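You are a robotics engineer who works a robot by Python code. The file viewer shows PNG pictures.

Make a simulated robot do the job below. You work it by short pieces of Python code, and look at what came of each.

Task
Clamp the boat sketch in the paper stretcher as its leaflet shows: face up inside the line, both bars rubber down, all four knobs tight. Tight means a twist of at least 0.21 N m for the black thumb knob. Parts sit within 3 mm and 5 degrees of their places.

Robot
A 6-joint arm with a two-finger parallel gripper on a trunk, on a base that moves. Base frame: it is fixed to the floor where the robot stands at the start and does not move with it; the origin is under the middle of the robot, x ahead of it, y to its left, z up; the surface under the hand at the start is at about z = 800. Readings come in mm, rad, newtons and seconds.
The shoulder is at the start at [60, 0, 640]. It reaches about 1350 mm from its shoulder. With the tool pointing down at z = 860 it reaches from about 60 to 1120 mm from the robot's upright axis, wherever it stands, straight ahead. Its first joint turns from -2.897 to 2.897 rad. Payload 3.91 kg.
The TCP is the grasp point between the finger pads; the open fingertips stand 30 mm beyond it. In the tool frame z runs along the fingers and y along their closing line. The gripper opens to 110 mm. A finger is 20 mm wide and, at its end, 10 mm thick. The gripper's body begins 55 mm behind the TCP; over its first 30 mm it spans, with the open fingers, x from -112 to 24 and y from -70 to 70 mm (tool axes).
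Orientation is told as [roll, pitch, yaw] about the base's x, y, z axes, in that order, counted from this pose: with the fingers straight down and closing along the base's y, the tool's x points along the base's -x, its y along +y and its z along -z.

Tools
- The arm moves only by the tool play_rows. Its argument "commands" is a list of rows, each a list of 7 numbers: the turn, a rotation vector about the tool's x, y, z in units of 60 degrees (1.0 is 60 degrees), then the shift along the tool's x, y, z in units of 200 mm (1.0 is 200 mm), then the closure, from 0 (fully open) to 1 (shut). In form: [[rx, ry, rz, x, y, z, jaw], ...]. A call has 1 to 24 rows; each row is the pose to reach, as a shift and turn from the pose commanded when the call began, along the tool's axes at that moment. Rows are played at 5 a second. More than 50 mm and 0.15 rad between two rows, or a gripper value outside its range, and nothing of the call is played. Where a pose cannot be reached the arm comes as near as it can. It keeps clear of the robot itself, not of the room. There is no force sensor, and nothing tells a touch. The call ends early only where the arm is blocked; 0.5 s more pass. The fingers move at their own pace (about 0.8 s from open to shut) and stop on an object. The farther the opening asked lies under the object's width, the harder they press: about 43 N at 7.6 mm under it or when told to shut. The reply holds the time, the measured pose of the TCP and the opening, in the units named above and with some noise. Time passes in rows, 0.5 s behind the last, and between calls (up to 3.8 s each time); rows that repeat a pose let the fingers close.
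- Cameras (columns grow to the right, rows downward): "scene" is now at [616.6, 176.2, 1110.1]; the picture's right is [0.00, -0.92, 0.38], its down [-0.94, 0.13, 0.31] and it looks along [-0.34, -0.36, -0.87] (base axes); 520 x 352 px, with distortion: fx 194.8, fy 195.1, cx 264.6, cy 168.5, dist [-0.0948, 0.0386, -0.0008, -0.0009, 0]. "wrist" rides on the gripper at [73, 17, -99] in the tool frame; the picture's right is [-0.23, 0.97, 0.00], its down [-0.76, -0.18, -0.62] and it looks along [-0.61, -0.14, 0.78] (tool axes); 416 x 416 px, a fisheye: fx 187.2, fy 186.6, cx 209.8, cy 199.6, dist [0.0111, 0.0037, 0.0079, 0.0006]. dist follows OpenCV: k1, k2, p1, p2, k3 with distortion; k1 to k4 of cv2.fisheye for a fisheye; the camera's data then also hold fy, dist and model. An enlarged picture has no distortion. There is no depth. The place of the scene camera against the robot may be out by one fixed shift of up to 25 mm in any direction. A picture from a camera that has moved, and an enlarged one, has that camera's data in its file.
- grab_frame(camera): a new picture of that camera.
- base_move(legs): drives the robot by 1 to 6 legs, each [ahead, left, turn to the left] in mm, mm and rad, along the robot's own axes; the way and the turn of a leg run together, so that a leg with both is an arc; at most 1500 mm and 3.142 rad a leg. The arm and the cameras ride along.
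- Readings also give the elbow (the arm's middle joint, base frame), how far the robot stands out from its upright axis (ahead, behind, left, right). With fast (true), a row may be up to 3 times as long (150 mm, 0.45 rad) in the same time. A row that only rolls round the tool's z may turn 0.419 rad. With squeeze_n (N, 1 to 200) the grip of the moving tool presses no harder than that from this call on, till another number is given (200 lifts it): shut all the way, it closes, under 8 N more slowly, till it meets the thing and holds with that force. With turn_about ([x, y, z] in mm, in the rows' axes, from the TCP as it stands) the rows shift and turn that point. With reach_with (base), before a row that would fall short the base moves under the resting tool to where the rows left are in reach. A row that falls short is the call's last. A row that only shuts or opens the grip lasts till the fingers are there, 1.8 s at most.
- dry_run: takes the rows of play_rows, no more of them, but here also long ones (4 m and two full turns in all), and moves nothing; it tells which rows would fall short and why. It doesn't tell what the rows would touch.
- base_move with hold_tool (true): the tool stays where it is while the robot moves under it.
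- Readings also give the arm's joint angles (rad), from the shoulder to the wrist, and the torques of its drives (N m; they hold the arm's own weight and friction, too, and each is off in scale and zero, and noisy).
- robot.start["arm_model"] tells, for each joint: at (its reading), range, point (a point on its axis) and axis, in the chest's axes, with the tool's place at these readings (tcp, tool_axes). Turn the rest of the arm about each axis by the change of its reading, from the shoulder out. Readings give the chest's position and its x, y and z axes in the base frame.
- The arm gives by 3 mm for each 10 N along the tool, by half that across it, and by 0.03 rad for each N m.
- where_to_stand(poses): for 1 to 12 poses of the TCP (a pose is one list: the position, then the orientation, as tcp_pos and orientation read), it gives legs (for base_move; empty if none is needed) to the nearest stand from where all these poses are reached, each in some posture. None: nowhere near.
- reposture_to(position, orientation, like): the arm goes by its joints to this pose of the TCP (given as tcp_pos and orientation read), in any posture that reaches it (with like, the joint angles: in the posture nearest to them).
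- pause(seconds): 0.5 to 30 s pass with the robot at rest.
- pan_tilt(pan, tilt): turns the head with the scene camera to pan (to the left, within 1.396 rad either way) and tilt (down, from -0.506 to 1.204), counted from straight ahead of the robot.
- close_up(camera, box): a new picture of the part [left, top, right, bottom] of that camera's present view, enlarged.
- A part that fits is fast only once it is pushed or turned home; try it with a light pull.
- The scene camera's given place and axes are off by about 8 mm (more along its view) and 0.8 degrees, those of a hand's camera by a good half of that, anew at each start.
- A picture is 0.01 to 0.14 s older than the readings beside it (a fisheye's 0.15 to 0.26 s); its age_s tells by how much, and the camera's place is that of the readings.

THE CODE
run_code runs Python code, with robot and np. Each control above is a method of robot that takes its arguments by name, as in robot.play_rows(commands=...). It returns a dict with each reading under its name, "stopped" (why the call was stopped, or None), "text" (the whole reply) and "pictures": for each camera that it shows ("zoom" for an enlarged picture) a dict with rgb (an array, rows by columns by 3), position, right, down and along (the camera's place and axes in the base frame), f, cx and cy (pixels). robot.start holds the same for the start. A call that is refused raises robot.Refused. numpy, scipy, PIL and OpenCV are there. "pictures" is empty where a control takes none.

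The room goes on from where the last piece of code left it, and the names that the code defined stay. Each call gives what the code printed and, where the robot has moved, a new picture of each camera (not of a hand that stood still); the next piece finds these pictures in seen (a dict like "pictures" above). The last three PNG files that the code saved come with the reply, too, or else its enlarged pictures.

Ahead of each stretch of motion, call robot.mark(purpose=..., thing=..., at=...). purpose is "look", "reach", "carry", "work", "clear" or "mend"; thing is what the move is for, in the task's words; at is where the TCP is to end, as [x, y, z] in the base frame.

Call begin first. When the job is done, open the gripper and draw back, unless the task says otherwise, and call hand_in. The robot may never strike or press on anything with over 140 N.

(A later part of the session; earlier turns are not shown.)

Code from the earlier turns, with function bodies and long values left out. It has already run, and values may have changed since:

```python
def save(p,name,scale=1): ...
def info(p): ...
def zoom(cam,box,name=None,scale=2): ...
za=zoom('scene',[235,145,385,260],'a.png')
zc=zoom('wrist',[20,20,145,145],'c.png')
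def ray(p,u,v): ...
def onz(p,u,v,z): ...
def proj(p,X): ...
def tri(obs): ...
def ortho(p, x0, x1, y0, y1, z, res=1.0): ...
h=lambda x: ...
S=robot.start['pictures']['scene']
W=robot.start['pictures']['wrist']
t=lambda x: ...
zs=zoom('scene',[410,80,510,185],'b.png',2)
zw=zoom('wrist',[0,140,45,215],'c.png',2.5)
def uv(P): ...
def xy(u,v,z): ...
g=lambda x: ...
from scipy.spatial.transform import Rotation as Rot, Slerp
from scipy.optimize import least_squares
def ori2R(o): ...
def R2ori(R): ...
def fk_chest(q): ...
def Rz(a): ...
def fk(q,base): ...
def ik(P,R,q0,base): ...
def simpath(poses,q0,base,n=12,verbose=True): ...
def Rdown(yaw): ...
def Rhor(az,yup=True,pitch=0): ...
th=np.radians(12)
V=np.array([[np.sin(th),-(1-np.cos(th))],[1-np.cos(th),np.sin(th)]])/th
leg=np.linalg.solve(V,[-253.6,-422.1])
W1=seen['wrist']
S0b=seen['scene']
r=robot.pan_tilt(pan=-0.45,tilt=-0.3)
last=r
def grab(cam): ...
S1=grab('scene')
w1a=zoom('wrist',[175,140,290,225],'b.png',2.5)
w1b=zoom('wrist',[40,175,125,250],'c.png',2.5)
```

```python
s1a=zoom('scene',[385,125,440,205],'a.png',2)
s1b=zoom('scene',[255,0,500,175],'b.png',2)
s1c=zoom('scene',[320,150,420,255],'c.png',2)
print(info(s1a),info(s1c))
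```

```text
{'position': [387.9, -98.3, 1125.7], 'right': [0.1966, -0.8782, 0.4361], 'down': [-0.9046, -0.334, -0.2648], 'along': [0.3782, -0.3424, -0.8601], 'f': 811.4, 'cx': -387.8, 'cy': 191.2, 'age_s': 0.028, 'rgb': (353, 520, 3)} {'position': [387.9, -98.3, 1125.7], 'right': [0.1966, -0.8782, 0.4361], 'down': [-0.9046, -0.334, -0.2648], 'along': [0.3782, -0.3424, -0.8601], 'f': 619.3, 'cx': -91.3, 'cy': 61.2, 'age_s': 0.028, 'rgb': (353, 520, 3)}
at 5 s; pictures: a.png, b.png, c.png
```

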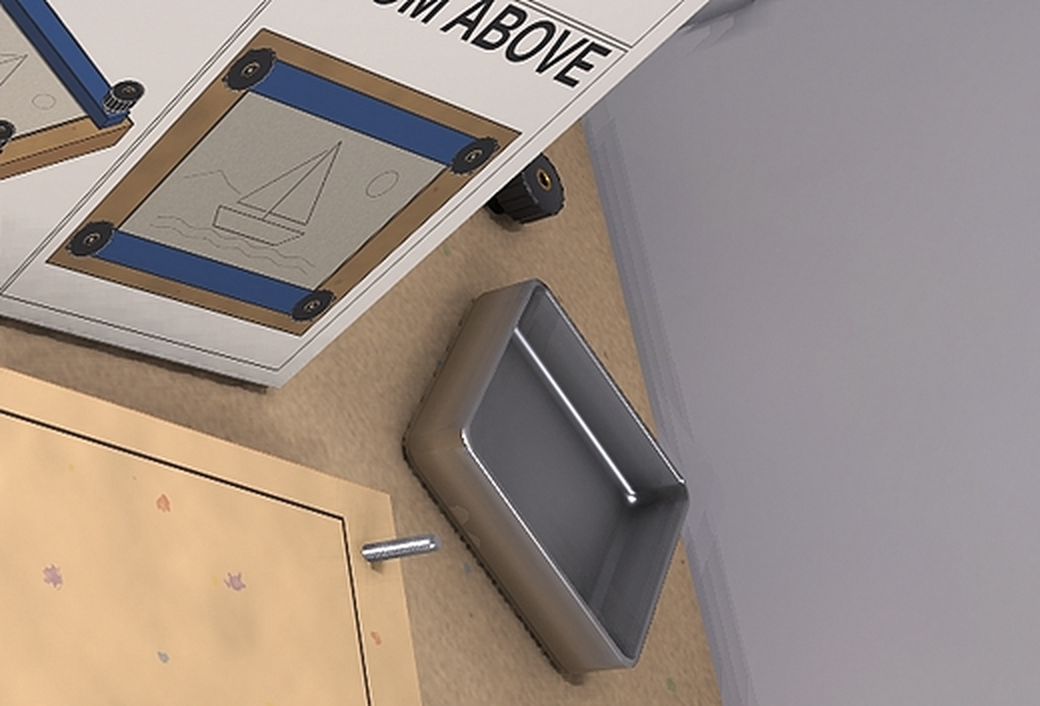

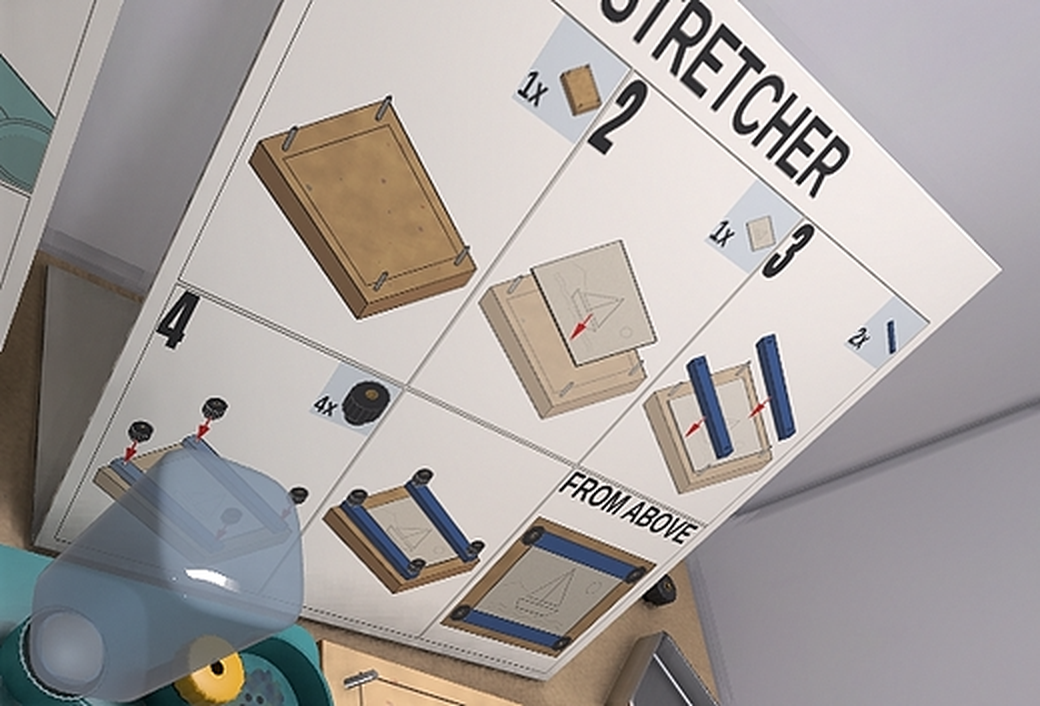

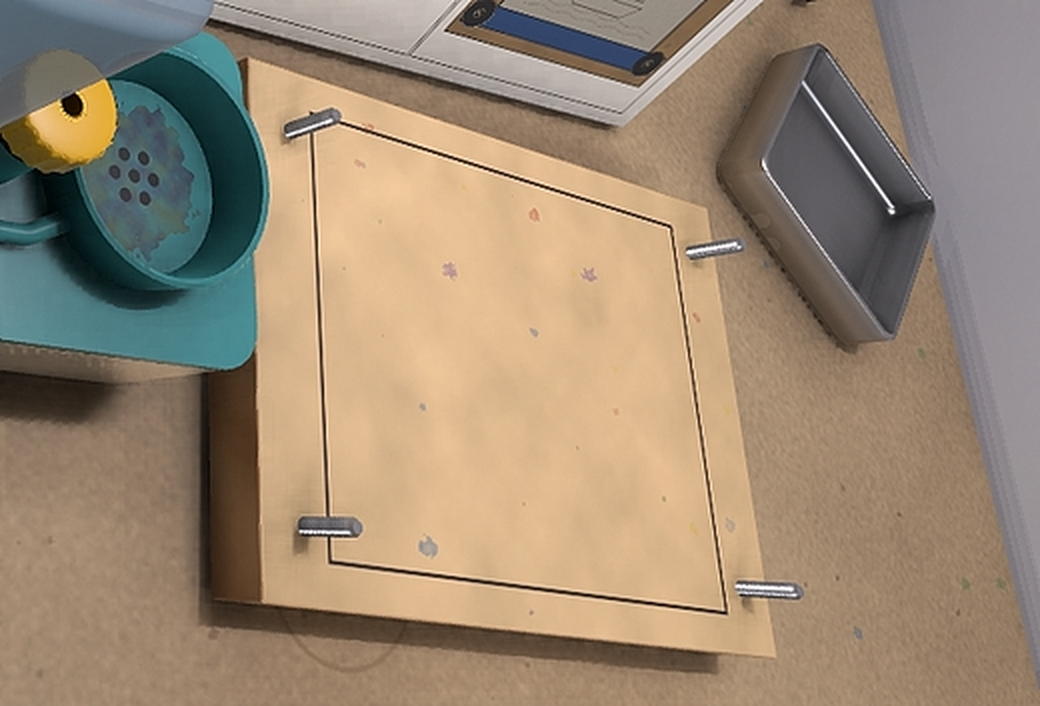

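```python
OBS=[]  # (picture, camera, view id, point name, u, v, sigma px)
def add(p,cam,vid,sc,d,sig=0.7):
    for n,(a,b) in d.items(): OBS.append((p,cam,vid,n,(a-(sc-1)/2)/sc,(b-(sc-1)/2)/sc,sig))
add(za,'scene','S0',2,{'pFL':(187,263),'pFR':(725,65),'pNR':(729,416),'pNL':(272,635)})
add(zc,'wrist','W0',2,{'pFL':(746,662),'pFR':(552,790),'pNR':(322,560),'pNL':(538,335)})
add(w1a,'wrist','W1',2.5,{'pFL':(845,705),'pFR':(219,801),'pNR':(88,407),'pNL':(850,263)})
add(S1,'scene','S1',3,{'pFL':(171,371),'pFR':(638,456),'pNR':(609,743)},0.5)
add(zs,'scene','S0',2,{'bFL':(305,210),'bFR':(686,131),'bNR':(565,524),'bNL':(214,652),'lFL':(346,240),'lFR':(642,173),'lNR':(541,506),'lNL':(264,608),'bFLb':(234,209)},1)
add(s1c,'scene','S1',2,{'bFL':(246,58),'bFR':(708,209),'bNR':(776,657),'bNL':(262,602),'lFR':(671,226),'lNR':(726,613),'lNL':(330,562),'bNLb':(214,598)})
add(w1b,'wrist','W1',2.5,{'bNR':(156,377),'bNL':(822,306),'lNR':(255,399),'lNL':(768,346),'lFR':(527,662),'bNLb':(850,273),'bNRb':(207,339)})
add(zw,'wrist','W0',2.5,{'bNL':(159,754),'bFR':(250,1001),'bFL':(405,937)},1)
add(S,'scene','S0',3,{'k1':(257,675),'k2':(542,821),'b1L':(417,768)},0.4)
add(W,'wrist','W0',3,{'k1':(763,163),'k2':(546,3),'b1L':(659,64)},0.4)
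def camax(p): return np.c_[p['right'],p['down'],p['along']]
CAL={'wrist':np.zeros(6),'scene':np.zeros(6),'shift':np.zeros(3)}
HEAD={'S0':0.0}
def BA(extra=None,verbose=True,fixed=None):
    global CAL,PTS,VCOR
    names=sorted({o[3] for o in OBS}); cnt={n:len({o[2] for o in OBS if o[3]==n}) for n in names}
    names=[n for n in names if cnt[n]>1]; vids=sorted({o[2] for o in OBS})
    use=[o for o in OBS if o[3] in names]
    X0=np.array([tri([(o[0],o[4],o[5]) for o in use if o[3]==n])[0] for n in names])
    A=np.array([camax(o[0]) for o in use]); C=np.array([o[0]['position'] for o in use],float)
    D=np.array([camax(o[0]).T@ray(o[0],o[4],o[5])[1] for o in use]); 
    sg=np.array([o[6]/o[0]['f']*(D[i,2]**1.5 if o[0].get('model')!='fisheye' else 1) for i,o in enumerate(use)])
    ni=np.array([names.index(o[3]) for o in use]); vi=np.array([vids.index(o[2]) for o in use]); isw=np.array([o[1]=='wrist' for o in use]); old=np.array([o[2] in('S0','W0') for o in use])
    nv=len(vids)
    def f(x):
        cw,cs,sh,bo=x[:6],x[6:12],x[12:15],x[15:18]; vc=x[18:18+6*nv].reshape(-1,6); X=x[18+6*nv:].reshape(-1,3)
        c=np.where(isw[:,None],cw,cs)
        pos=C+np.einsum('nij,nj->ni',A,c[:,:3])+vc[vi,:3]
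        pos=pos+np.where(isw[:,None],0,np.where(old[:,None],sh,Rz(0.22)@sh))
        Rw=Rot.from_rotvec(vc[vi,3:]).as_matrix()@A@Rot.from_rotvec(c[:,3:]).as_matrix()
        Xp=X[ni].copy(); Xp[old]=Xp[old]@Rz(bo[2]).T+[bo[0],bo[1],0]
        d=np.einsum('nji,nj->ni',Rw,Xp-pos); d/=np.linalg.norm(d,axis=1)[:,None]
        res=[(np.cross(d,D)/sg[:,None]).ravel(),cw/[2.5,2.5,4,.006,.006,.006],cs/[5,5,8,.01,.01,.01],sh/13,bo/[2,2,.003],(vc/[.3,.3,.3,.0012,.0012,.0012]).ravel()]
        if extra: res.append(extra(dict(zip(names,X)),x))
        return np.concatenate(res)
    x0=np.r_[np.zeros(18+6*nv),X0.ravel()]
    xs=np.r_[np.tile([1,1,1,.003,.003,.003],2),1,1,1,1,1,.003,np.tile([1,1,1,.003,.003,.003],nv),np.ones(X0.size)]
    s=least_squares(f,x0,x_scale=xs,loss='soft_l1',f_scale=2); x=s.x
    cov=np.linalg.pinv(s.jac.T@s.jac); sd=np.sqrt(np.diag(cov))
    CAL={'wrist':x[:6],'scene':x[6:12],'shift':x[12:15],'bo':x[15:18]}; PTS=dict(zip(names,x[18+6*nv:].reshape(-1,3))); VCOR=dict(zip(vids,x[18:18+6*nv].reshape(-1,6)))
    e=np.linalg.norm(s.fun[:3*len(use)].reshape(-1,3),axis=1)
    if verbose:
        print('cost',round(s.cost,1),'n',len(use),'worst',[(use[i][2],use[i][3],round(e[i],1)) for i in np.argsort(-e)[:5]])
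        print('wrist',x[:3],x[3:6]*1000,'sd',sd[:3],sd[3:6]*1000); print('scene',x[6:9],x[9:12]*1000,'shift',x[12:15],'bo',x[15:17],x[17]*1000)
        for i,n in enumerate(names): print(n,uv(PTS[n]),sd[18+6*nv+3*i:21+6*nv+3*i])
def flat(P,x):
    r=[]
    for grp in (['pFL','pFR','pNR','pNL'],['bFL','bFR','bNR','bNL','lFL','lFR','lNR','lNL'],['k1','k2'],['bFLb','bNLb','bNRb']):
        z=[P[n][2] for n in grp if n in P]
        if len(z)>1: r+=list((np.array(z)-np.mean(z))/0.3)
    return np.array(r)
BA(flat)
```

```text
cost 11.7 n 45 worst [('W0', 'bFL', np.float64(1.5)), ('W0', 'pFR', np.float64(1.4)), ('S1', 'pNR', np.float64(1.3)), ('S0', 'pNR', np.float64(1.2)), ('S0', 'bNL', np.float64(1.1))]
wrist [0.3 0.6 0.6] [-4.5 -2.2  1.6] sd [2.4 2.5 3.8] [2.8 2.2 2.7]
scene [-0.5 -3.5 -3.5] [ 4.2 -0.8  2.5] shift [-8.1  5.3 -4.3] bo [-1.1  0.9] -0.44746686430511023
b1L [425.4 207.5 810.3] [3.6 3.5 4.6]
bFL [ 521.4 -464.7  823.3] [3.9 3.  4. ]
bFR [ 503.6 -723.7  823.2] [4.5 4.3 4. ]
bNL [ 343.3 -453.5  823.2] [3.4 3.  4. ]
bNLb [ 343.1 -453.5  802.8] [3.5 3.2 4.2]
bNR [ 325.7 -710.8  823.4] [3.9 4.4 4. ]
k1 [508.6 242.1 815.2] [3.5 3.7 4.4]
k2 [360.7 162.8 815.1] [3.7 3.2 4.5]
lFR [ 492.  -694.9  823.3] [4.4 4.1 4. ]
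lNL [ 355.2 -482.6  823.4] [3.5 3.1 4. ]
lNR [ 341.5 -684.6  823.3] [3.9 4.2 4. ]
pFL [477.6  -4.7 822.5] [3.3 2.9 3.8]
pFR [ 481.  -204.5  822.5] [3.4 2.6 3.8]
pNL [330.   -6.7 822.5] [3.2 2.8 3.8]
pNR [ 333.  -206.7  822.5] [3.2 2.6 3.8]
at 5 s; pictures: none, as the robot has not moved
```

```python
def corr(p,cam,vid=None,old=False):
    q=dict(p); A=camax(p); c=CAL[cam]; pos=np.array(p['position'],float)+A@c[:3]
    if cam=='scene': pos=pos+(CAL['shift'] if old else Rz(0.22)@CAL['shift'])
    Rw=A@Rot.from_rotvec(c[3:]).as_matrix()
    if vid in VCOR: pos=pos+VCOR[vid][:3]; Rw=Rot.from_rotvec(VCOR[vid][3:]).as_matrix()@Rw
    if old:
        B=Rz(-CAL['bo'][2]); pos=B@(pos-[CAL['bo'][0],CAL['bo'][1],0]); Rw=B@Rw
    q['position']=pos; q['right'],q['down'],q['along']=Rw.T; return q
cw1a=corr(w1a,'wrist','W1'); cw1b=corr(w1b,'wrist','W1')
for p,a in [(cw1a,(0,234)),(cw1a,(1039,58)),(cw1b,(0,262)),(cw1b,(1039,85))]: print('table edge',uv(onz(p,g(a[0]),g(a[1]),801)))
base=[-251,-419,0.221]
qn=np.array(last['joint angles']); print(fk(qn,base)[0],last['tcp_pos'])
ap=np.radians(11.2)
Pg=xy(240,-107,880); Rg=Rhor(ap,True)
qg,e=ik(Pg,Rg,[-0.65,-0.08,0,2.49,0.8,-1.01,1.07],base); print(np.round(qg,3).tolist(),e)
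for s in np.linspace(0,1,9):
    p,R,_=fk(qn+(qg-qn)*s,base); print(round(s,2),uv(p),'tip',uv(p+30*R[:,2]),'body corner',uv(p+R@[-112,0,-55]))
print(uv(corr(S1,'scene')['position']), R2ori(Rg))
```

```text
table edge [ 290.  -221.2  801. ]
table edge [295.2  43.6 801. ]
table edge [ 281.4 -754.8  801. ]
table edge [ 288.8 -351.1  801. ]
[ 232.2  -82.1 1100.4] [235.3, -82.8, 1097.4]
[-0.667, -0.123, 0.0, 2.48, 0.866, -0.993, 1.001] 1.402953559688318e-13
0.0 [ 213.8 -122.3 1100.4] tip [ 213.9 -122.3 1070.4] body corner [ 325.4 -117.7 1155.9]
0.12 [ 237.7  -66.8 1049.9] tip [ 242.2  -60.9 1020.8] body corner [ 340.3  -81.4 1119.4]
0.25 [ 255.4  -19.2 1010.7] tip [264.1  -8.  984.2] body corner [ 346.6  -58.9 1086. ]
0.38 [268.9  14.3 980.6] tip [281.9  29.1 958. ] body corner [ 345.   -52.5 1053.5]
0.5 [278.8  29.1 956.4] tip [296.4  45.4 938.4] body corner [ 335.2  -62.5 1019.7]
0.62 [284.1  22.8 935.2] tip [306.1  38.3 921.9] body corner [315.8 -87.4 984.1]
0.75 [281.8  -4.1 915.1] tip [307.8   8.  906.4] body corner [ 285.2 -124.6  947.5]
0.88 [268.2 -49.1 896.1] tip [297.1 -42.2 891.8] body corner [ 242.3 -170.1  911.9]
1.0 [ 240. -107.  880.] tip [ 270.  -106.5  880. ] body corner [ 186.8 -219.9  880. ]
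[ 358.  -158.7 1125. ] [ 1.6  0.  -1.4]
at 5 s; pictures: none, as the robot has not moved
```

```python
robot.mark(purpose='reach',thing='boat sketch',at=xy(323,-107,822).tolist())
r=robot.reposture_to(position=Pg.tolist(),orientation=R2ori(Rg).tolist(),like=qg.tolist()); print(r['text']); last=r
W2=grab('wrist'); S2=grab('scene'); save(W2,'a.png',3); save(S2,'b.png',3)
```

```text
t: 9.5
tcp_pos: [255.9, -61.3, 878.5]
orientation: [1.567, 0.0, -1.377]
opening: 109.9
joint angles: [-0.67, -0.122, 0.0, 2.477, 0.867, -0.993, 1.002]
joint torques: [-0.09, -9.84, -1.54, -14.52, -0.76, -0.72, 0.28]
elbow: [-209.8, -428.1, 1234.9]
robot x, y, heading: [-250.9, -418.9, 0.221]
stands out: [606.0, 305.0, 343.0, 305.0]
chest position: [-193.8, -406.3, 639.7]
chest axes: [[0.976, 0.2175, -0.0019], [-0.2175, 0.976, -0.0007], [0.0017, 0.0011, 1.0]]
head pan, tilt: [-0.45, -0.3]
at 10 s; pictures: scene, wrist, a.png, b.png
```

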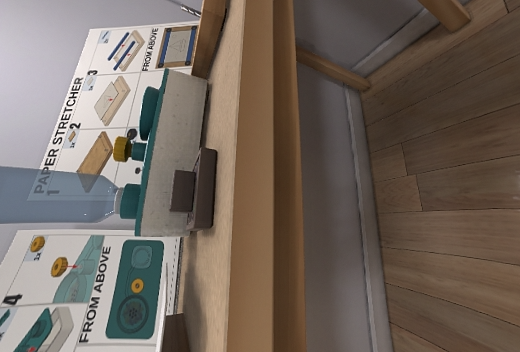

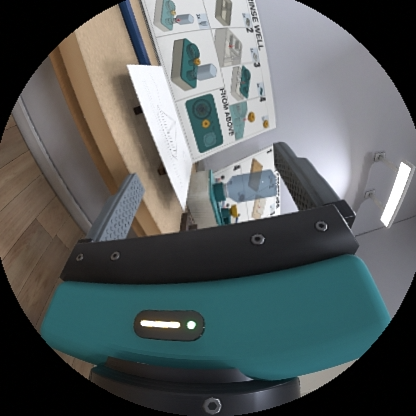

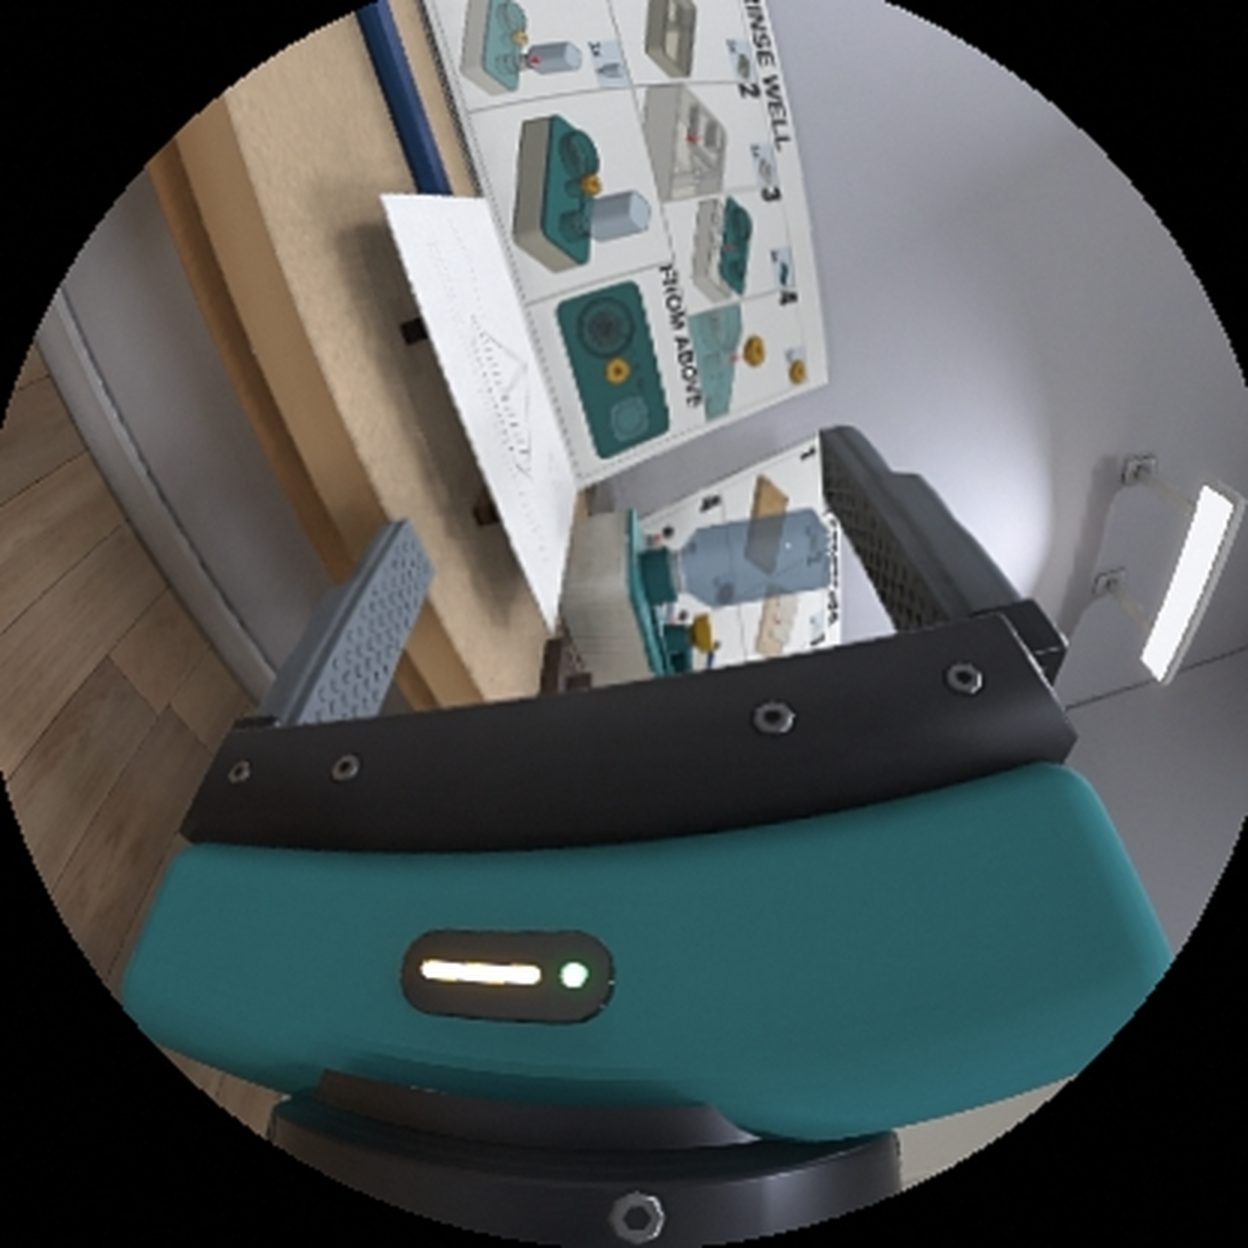

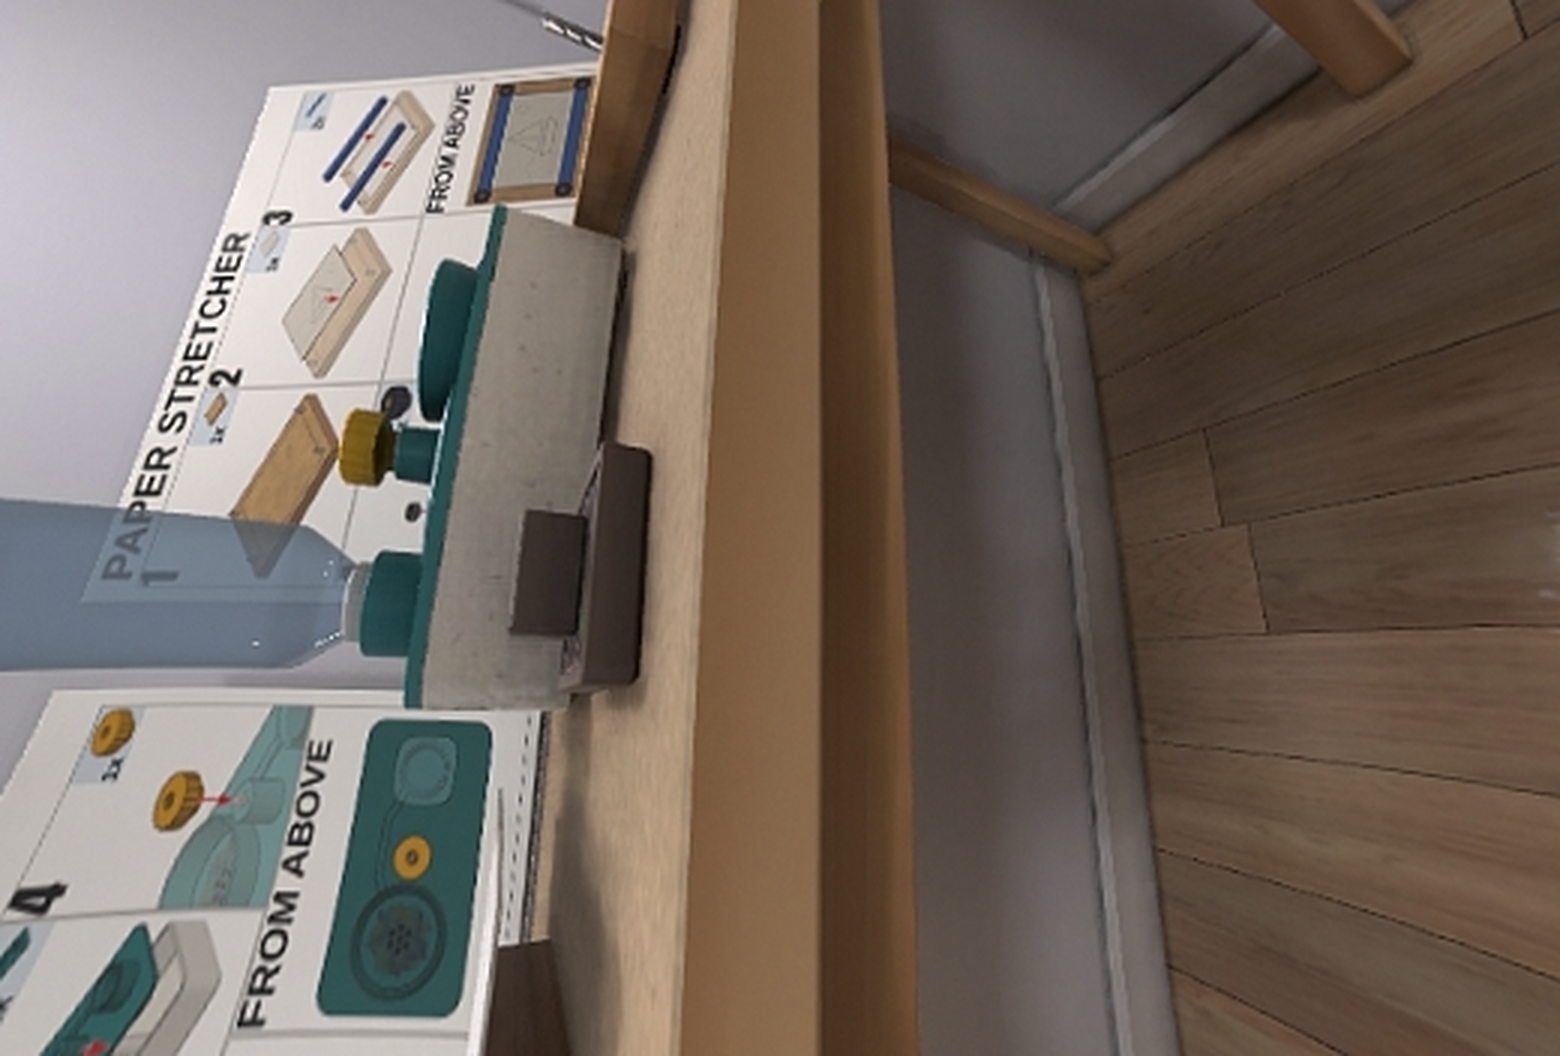

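```python
def TP(r): return np.array(r['tcp_pos'],float), ori2R(r['orientation'])
np.set_printoptions(precision=3,suppress=True)
for nm,p,(P,R) in [('S0',S,TP(robot.start)),('S0b',S0b,(np.array([235.2,-83,1097.4]),ori2R([-0.001,0.002,0.22]))),('S1',S1,(np.array([235.3,-82.8,1097.4]),ori2R([-0.001,0.002,0.22]))),('S2',S2,TP(last)),('W2',W2,TP(last))]:
    print(nm,R.T@(p['position']-P),'right',R.T@p['right'],'down',R.T@p['down'],'along',R.T@p['along'])
np.set_printoptions(precision=1,suppress=True)
print(uv(S2['position']))
w2a=zoom('wrist',[115,55,205,220],'a.png',2.5)
s2a=zoom('scene',[140,240,240,352],'b.png',2)
```

```text
S0 [-65.887 -48.4   -12.566] right [-0.    -0.925 -0.381] down [ 0.942  0.127 -0.309] along [ 0.335 -0.359  0.871]
S0b [-65.988 -47.565 -12.784] right [ 0.001 -0.925 -0.381] down [ 0.942  0.128 -0.309] along [ 0.335 -0.358  0.871]
S1 [-145.483  -48.457  -28.543] right [ 0.001 -0.9   -0.435] down [ 0.955 -0.128  0.267] along [-0.296 -0.416  0.86 ]
S2 [-146.486  -49.309  -28.664] right [ 0.    -0.901 -0.435] down [ 0.955 -0.128  0.266] along [-0.295 -0.416  0.86 ]
W2 [ 72.623  16.528 -98.011] right [-0.229  0.974  0.   ] down [-0.763 -0.179 -0.621] along [-0.604 -0.142  0.784]
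[ 214.  -252.9  829.3]
at 10 s; pictures: a.png, b.png
```

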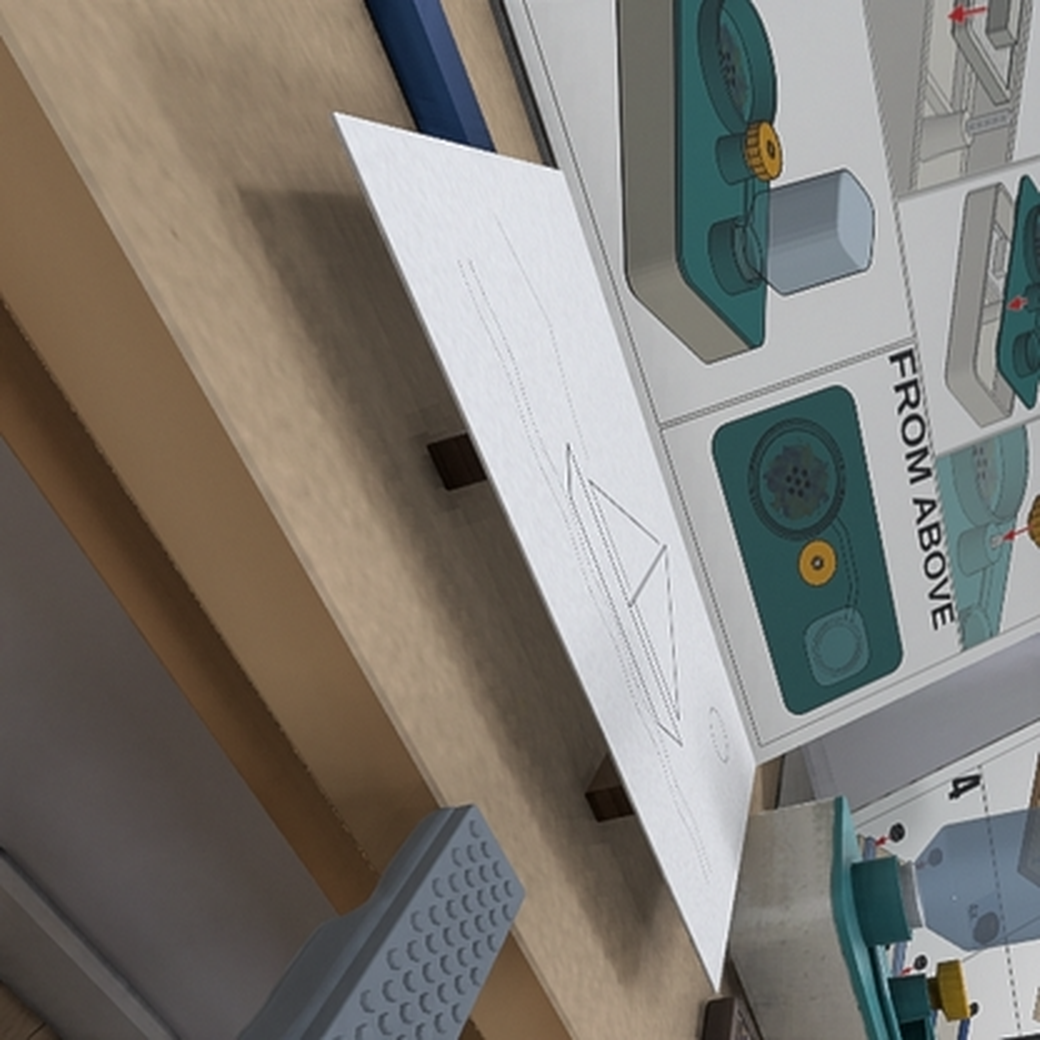

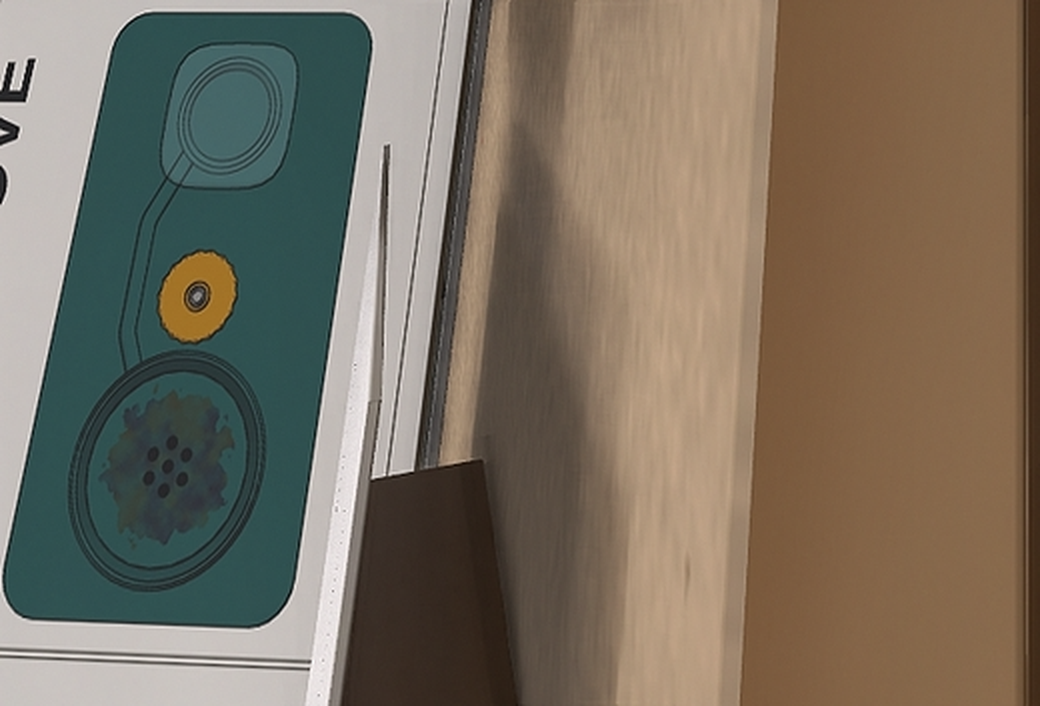

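```python
add(w2a,'wrist','W2',2.5,{'pNL':(334,112),'pFL':(563,171),'pNR':(718,992),'pFR':(755,765)},0.5)
add(s2a,'scene','S2',2,{'pFR':(385,145),'pNR':(368,401)},1.0)
BA(flat)
c=corr(w2a,'wrist','W2')
print('rails',[uv(onz(c,g(a),g(b),801)) for a,b in [(427,445),(444,490),(585,793),(596,822)]])
w2b=zoom('wrist',[125,100,160,135],'a.png',2.5)
w2c=zoom('wrist',[80,165,155,245],'b.png',2.5)
w2d=zoom('wrist',[265,135,345,215],'c.png',2.5)
print(info(w2b))
```

```text
cost 16.7 n 51 worst [('W0', 'pFR', np.float64(1.5)), ('W0', 'bFL', np.float64(1.4)), ('S1', 'pNR', np.float64(1.2)), ('S0', 'pNR', np.float64(1.2)), ('S0', 'bNR', np.float64(1.1))]
wrist [4.8 4.1 2.7] [-4.5 -1.5  1.7] sd [1.8 1.  3.6] [2.1 1.8 1.9]
scene [ 1.3 -4.  -3.2] [ 4.3 -0.4  2.9] shift [-3.  10.6 -4.9] bo [-0.8 -0.5] -0.7044553631387115
b1L [430.6 212.  809. ] [3.1 2.3 3.4]
bFL [ 527.2 -461.5  822.9] [2.9 2.2 2.5]
bFR [ 509.4 -721.   822.9] [3.2 2.9 2.5]
bNL [ 348.8 -450.2  822.9] [2.8 2.1 2.5]
bNLb [ 348.6 -450.3  802.3] [2.8 2.4 2.8]
bNR [ 331.1 -708.   823. ] [3.  2.9 2.5]
k1 [514.1 246.7 813.9] [3.  2.5 3.1]
k2 [365.7 167.1 813.8] [3.2 2.2 3.1]
lFR [ 497.7 -692.1  823. ] [3.1 2.7 2.5]
lNL [ 360.7 -479.4  823. ] [2.8 2.2 2.5]
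lNR [ 346.9 -681.7  822.9] [3.  2.8 2.5]
pFL [483.5  -0.8 822.3] [2.8 1.9 2.3]
pFR [ 486.7 -200.9  822.2] [2.7 1.8 2.3]
pNL [335.5  -2.7 822.2] [2.7 1.9 2.3]
pNR [ 338.7 -202.9  822.2] [2.7 1.8 2.3]
rails [array([361.1, -50.8, 801. ]), array([359.2, -59.8, 801. ]), array([ 359.2, -139.3,  801. ]), array([ 357.6, -148. ,  801. ])]
{'position': [145.8, -8.9, 895.4], 'right': [0.0477, -0.2238, 0.9735], 'down': [-0.4629, -0.8686, -0.177], 'along': [0.8851, -0.4423, -0.145], 'f': 1551.9, 'cx': 846.4, 'cy': 987.8, 'age_s': 0.256, 'rgb': (416, 416, 3)}
at 10 s; pictures: a.png, b.png, c.png
```

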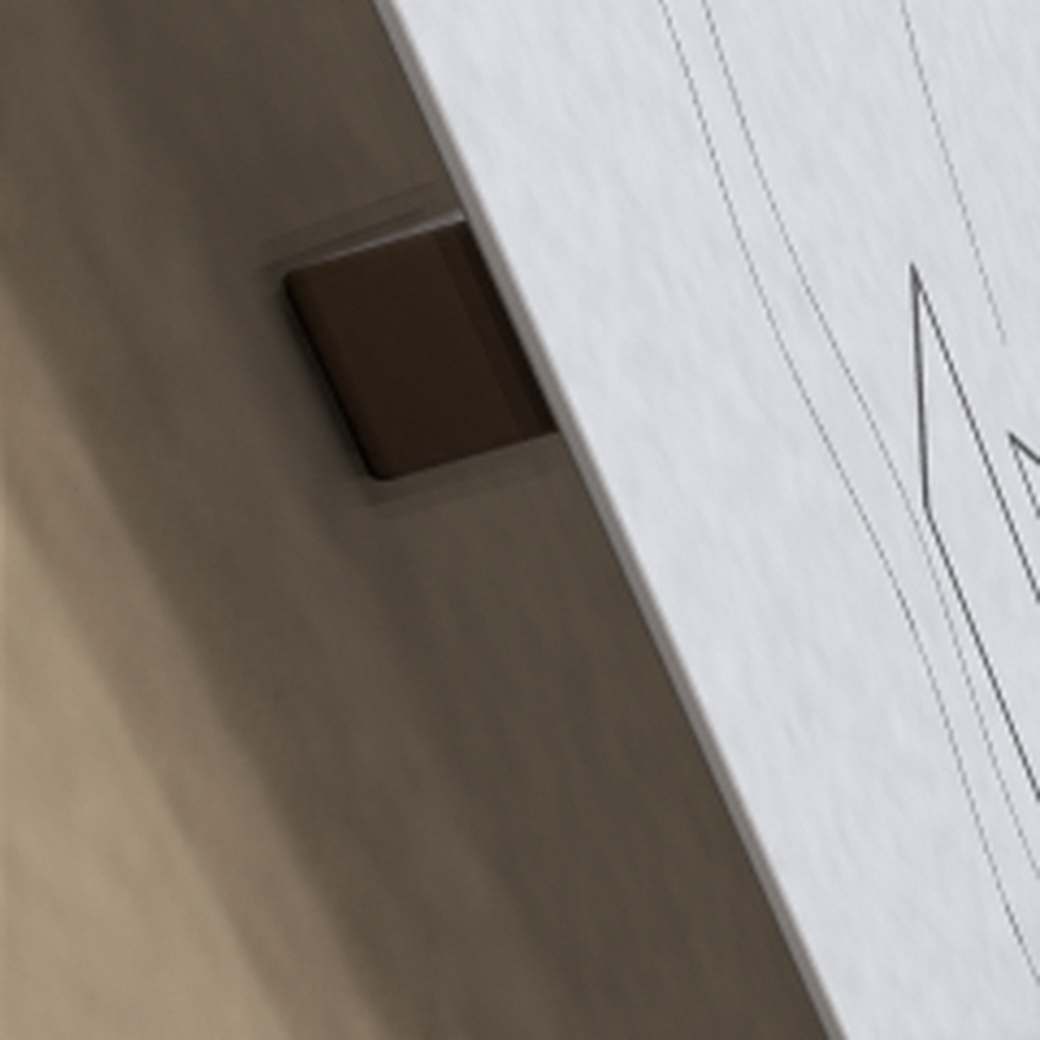

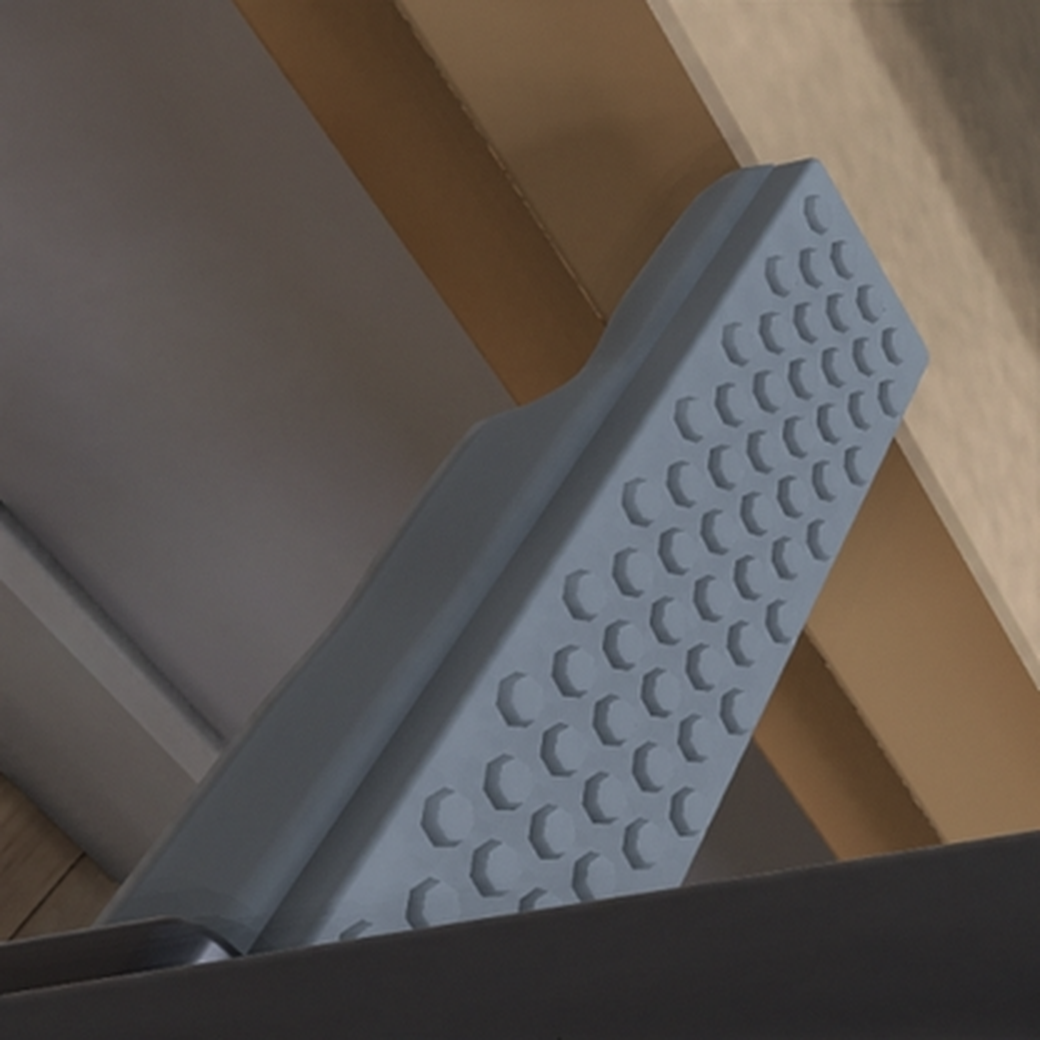

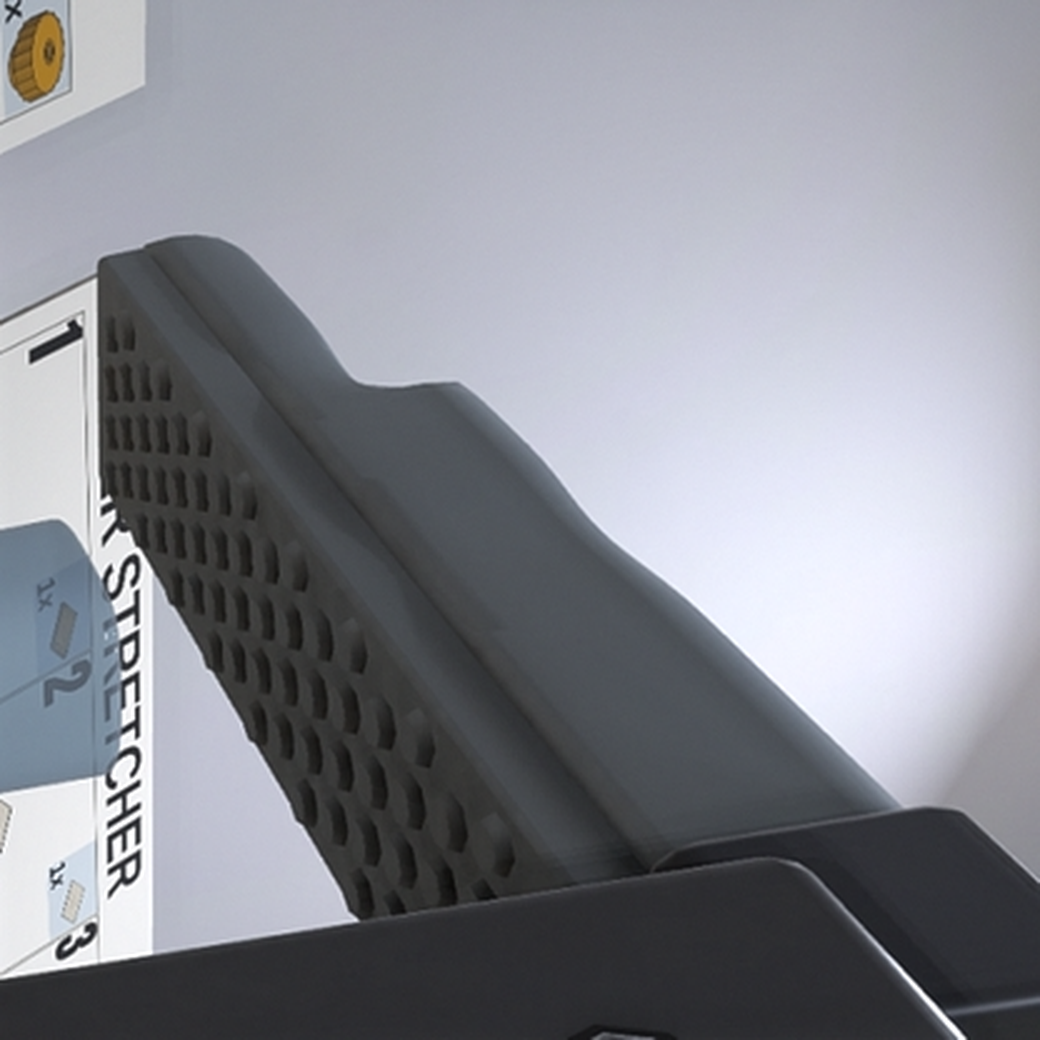

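```python
rr=robot.grab_frame(camera='wrist'); print({k:v for k,v in rr.items() if k!='pictures'}); print(info(rr['pictures']['wrist']))
np.set_printoptions(precision=3,suppress=True)
L=[]
for p,(P,R) in [(W,TP(robot.start)),(W1,(np.array([235.2,-83,1097.4]),ori2R([-0.001,0.002,0.22]))),(W2,TP(last))]:
    print(R.T@(p['position']-P),(R.T@camax(p)).T.ravel()); L.append((R.T@(p['position']-P),R.T@camax(p)))
WT=np.mean([l[0] for l in L],0); WR=Rot.from_matrix([l[1] for l in L]).mean().as_matrix()
def intool(p,cal=None):
    q=dict(p); c=CAL['wrist'] if cal is None else cal
    q['position']=WT+WR@c[:3]; q['right'],q['down'],q['along']=(WR@Rot.from_rotvec(c[3:]).as_matrix()).T; return q
def onplane(p,u,v,ax,val):
    o,d=ray(p,u,v); return o+d*(val-o[ax])/d[ax]
np.set_printoptions(precision=1,suppress=True)
FT=[(w2c,815,158,[10,-54.95,30]),(w2c,930,358,[-10,-54.95,30]),(w2d,99,258,[10,54.95,30]),(w2d,100,492,[-10,54.95,30])]
for cal in (np.zeros(6),CAL['wrist']):
    print([onplane(intool(p,cal),g(a),g(b),2,30) for p,a,b,_ in FT])
print('profile',[onplane(intool(w2d),g(a),g(b),0,10) for a,b in [(99,258),(147,243),(215,238),(355,380),(458,384),(610,540),(900,808),(578,885)]])
```

```text
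{'stopped': None, 'text': 'taken', 'taken': ''}
{'position': [145.8, -8.9, 895.4], 'right': [0.0477, -0.2238, 0.9735], 'down': [-0.4629, -0.8686, -0.177], 'along': [0.8851, -0.4423, -0.145], 'f': 187.2, 'cx': 209.8, 'cy': 199.6, 'fy': 186.6, 'dist': [0.0111, 0.0037, 0.0079, 0.0006], 'model': 'fisheye', 'age_s': 0.256, 'rgb': (416, 416, 3)}
[ 73.3    16.    -99.727] [-0.227  0.974  0.001 -0.762 -0.177 -0.623 -0.607 -0.143  0.782]
[ 74.095  16.324 -98.868] [-0.227  0.974 -0.    -0.762 -0.178 -0.623 -0.607 -0.141  0.782]
[ 72.623  16.528 -98.011] [-0.229  0.974  0.    -0.763 -0.179 -0.621 -0.604 -0.142  0.784]
[array([ 15.4, -60.4,  30. ]), array([ -4. , -60.2,  30. ]), array([15.4, 51.4, 30. ]), array([-5.1, 51.3, 30. ])]
[array([  8.8, -57.6,  30. ]), array([-10.8, -57.5,  30. ]), array([ 8.6, 54.9, 30. ]), array([-12.1,  54.8,  30. ])]
profile [array([10. , 54.1, 27. ]), array([10. , 57.8, 27.8]), array([10. , 62.2, 26.1]), array([10. , 62.7,  1.3]), array([10. , 67.6, -1.7]), array([ 10. ,  67.2, -20.6]), array([ 10. ,  67.7, -43.2]), array([ 10. ,  54.3, -44.6])]
at 10 s; pictures: none, as the robot has not moved
```

```python
FD=[(camax(p).T@ray(p,g(a),g(b))[1],np.array(X,float)) for p,a,b,X in FT]
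def extra(P,x):
    c=x[:6]; pos=WT+WR@c[:3]; Rw=WR@Rot.from_rotvec(c[3:]).as_matrix(); r=[]
    for d,X in FD:
        dd=Rw@d; r+=list(np.cross(X-pos,dd)/0.6)
    return np.r_[flat(P,x),r]
BA(extra)
cmdP,cmdR,cmdJ=Pg.copy(),Rg.copy(),0.0
J=lambda w: float(np.clip(1-w/110,0,1))
LOG=[]
def mkrows(seq,P0,Rr):
    return [list(map(float,np.r_[Rot.from_matrix(Rr.T@R).as_rotvec()/np.radians(60),Rr.T@(P-P0)/200,j])) for P,R,j in seq]
def path(wps,step=42,astep=0.13,ease=True,blend=0.0,start=None):
    # wps: (P,R,jaw); rows along the polyline with rounded corners and eased ends
    pts=[start or (cmdP,cmdR,cmdJ)]+list(wps); L=[0]
    for a,b in zip(pts,pts[1:]):
        L.append(L[-1]+max(np.linalg.norm(b[0]-a[0])/step,Rot.from_matrix(a[1].T@b[1]).magnitude()/astep,1e-6))
    L=np.array(L); T=L[-1]; sl=Slerp(L,Rot.from_matrix([p[1] for p in pts])); PP=np.array([p[0] for p in pts]); JJ=[p[2] for p in pts]
    if ease and T>1:
        n=int(np.ceil(T+1.3)); w=np.ones(n); w[0]=0.5; w[-1]=0.3
        if n>3: w[-2]=0.7
        while T/w.sum()>1.0: n+=1; w=np.r_[w[0],1,w[1:]]
        ss=np.cumsum(w)/w.sum()*T
    else:
        n=int(np.ceil(T)); ss=np.arange(1,n+1)/n*T
    ss=np.minimum(ss,T); out=[]
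    for s in ss:
        hw=min(blend,s,T-s); k=np.linspace(s-hw,s+hw,9)
        P=np.array([np.interp(k,L,PP[:,i]).mean() for i in range(3)])
        out.append((P,sl(s).as_matrix(),float(np.interp(s,L,JJ))))
    return out
def play(seq,quiet=False,**kw):
    global cmdP,cmdR,cmdJ,last
    for i in range(0,len(seq),24):
        ch=seq[i:i+24]
        r=robot.play_rows(commands=mkrows(ch,cmdP,cmdR),**kw); last=r
        cmdP,cmdR,cmdJ=ch[-1][0].copy(),ch[-1][1].copy(),ch[-1][2]
        P,R=TP(r); LOG.append(r['text'])
        if r['stopped'] or np.linalg.norm(P-cmdP)>8: print('!!',r['text']); return r
    if not quiet: stat(r)
    return r
def stat(r):
    P,R=TP(r)
    print('t',r['t'],'tcp',uv(P),'err',uv(P-cmdP),'rot err mrad',Rot.from_matrix(R@cmdR.T).as_rotvec()*1000,'open',r['opening'],'q',r['joint angles'],'tq',r['joint torques'])
def dry(seq):
    return robot.dry_run(commands=mkrows(seq[:24],cmdP,cmdR))['text']
pc=(PTS['pNL']+PTS['pNR'])/2; d=(PTS['pNL']-PTS['pNR'])+(PTS['pFL']-PTS['pFR']); ap=np.arctan2(d[1],d[0])-np.pi/2; print('edge centre',uv(pc),np.degrees(ap))
Rg=Rhor(ap,True); fw=Rg[:,2]
P1=pc-fw*(30+14)+[0,0,4]
seq=path([(P1-fw*25+[0,0,8],Rg,J(20)),(P1,Rg,J(14))],step=25,blend=0.7); print(dry(seq))
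robot.mark(purpose='reach',thing='boat sketch',at=(pc-fw*8).tolist())
r=robot.pan_tilt(pan=0.35,tilt=-0.1); print(r['stands out'])
r=play(seq)
W3=grab('wrist'); S3=grab('scene'); save(W3,'a.png',2.5); save(S3,'b.png',2)
```

```text
cost 22.5 n 51 worst [('W0', 'bFL', np.float64(1.5)), ('W2', 'pNR', np.float64(1.5)), ('W0', 'pFR', np.float64(1.4)), ('S0', 'bNL', np.float64(1.3)), ('S1', 'pNR', np.float64(1.2))]
wrist [5.7 2.6 3.6] [-6.  -1.7  0.4] sd [0.5 0.5 0.8] [2.  1.7 1.8]
scene [ 0.5 -3.  -1.9] [5.8 0.1 2.1] shift [-3.  11.6 -3.9] bo [0.2 1.1] -0.39782757853054385
b1L [430.2 210.4 811.1] [1.8 1.2 2.5]
bFL [ 526.4 -459.4  824.1] [1.4 1.3 1.1]
bFR [ 509.  -718.1  824.1] [1.9 2.4 1.1]
bNL [ 348.8 -448.1  824. ] [1.1 1.3 1.1]
bNLb [ 348.6 -448.2  803.5] [1.2 1.6 1.7]
bNR [ 331.4 -705.   824.2] [1.5 2.3 1.1]
k1 [513. 245. 816.] [1.6 1.4 2.2]
k2 [366.  165.9 815.9] [1.9 1.  2.2]
lFR [ 497.4 -689.4  824.2] [1.8 2.1 1.1]
lNL [ 360.7 -477.2  824.2] [1.1 1.4 1.1]
lNR [ 347.2 -678.8  824.1] [1.5 2.1 1.1]
pFL [482.4  -0.8 823.3] [1.1 0.7 0.7]
pFR [ 485.8 -199.8  823.2] [1.1 0.7 0.7]
pNL [335.3  -2.8 823.3] [0.9 0.6 0.6]
pNR [ 338.7 -201.9  823.2] [0.8 0.6 0.7]
edge centre [ 337.  -102.3  823.3] 11.286904928944855
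every row is in reach
[606.0, 305.0, 343.0, 305.0]
t 13.5 tcp [ 292.3 -101.6  829. ] err [-0.6  1.5  1.7] rot err mrad [-0.3  1.8 -3.2] open 14.1 q [-0.6, 0.024, 0.0, 2.447, 0.745, -1.042, 1.136] tq [-0.17, -15.87, -0.97, -13.73, -0.62, -0.81, 0.19]
at 14 s; pictures: scene, wrist, a.png, b.png
```

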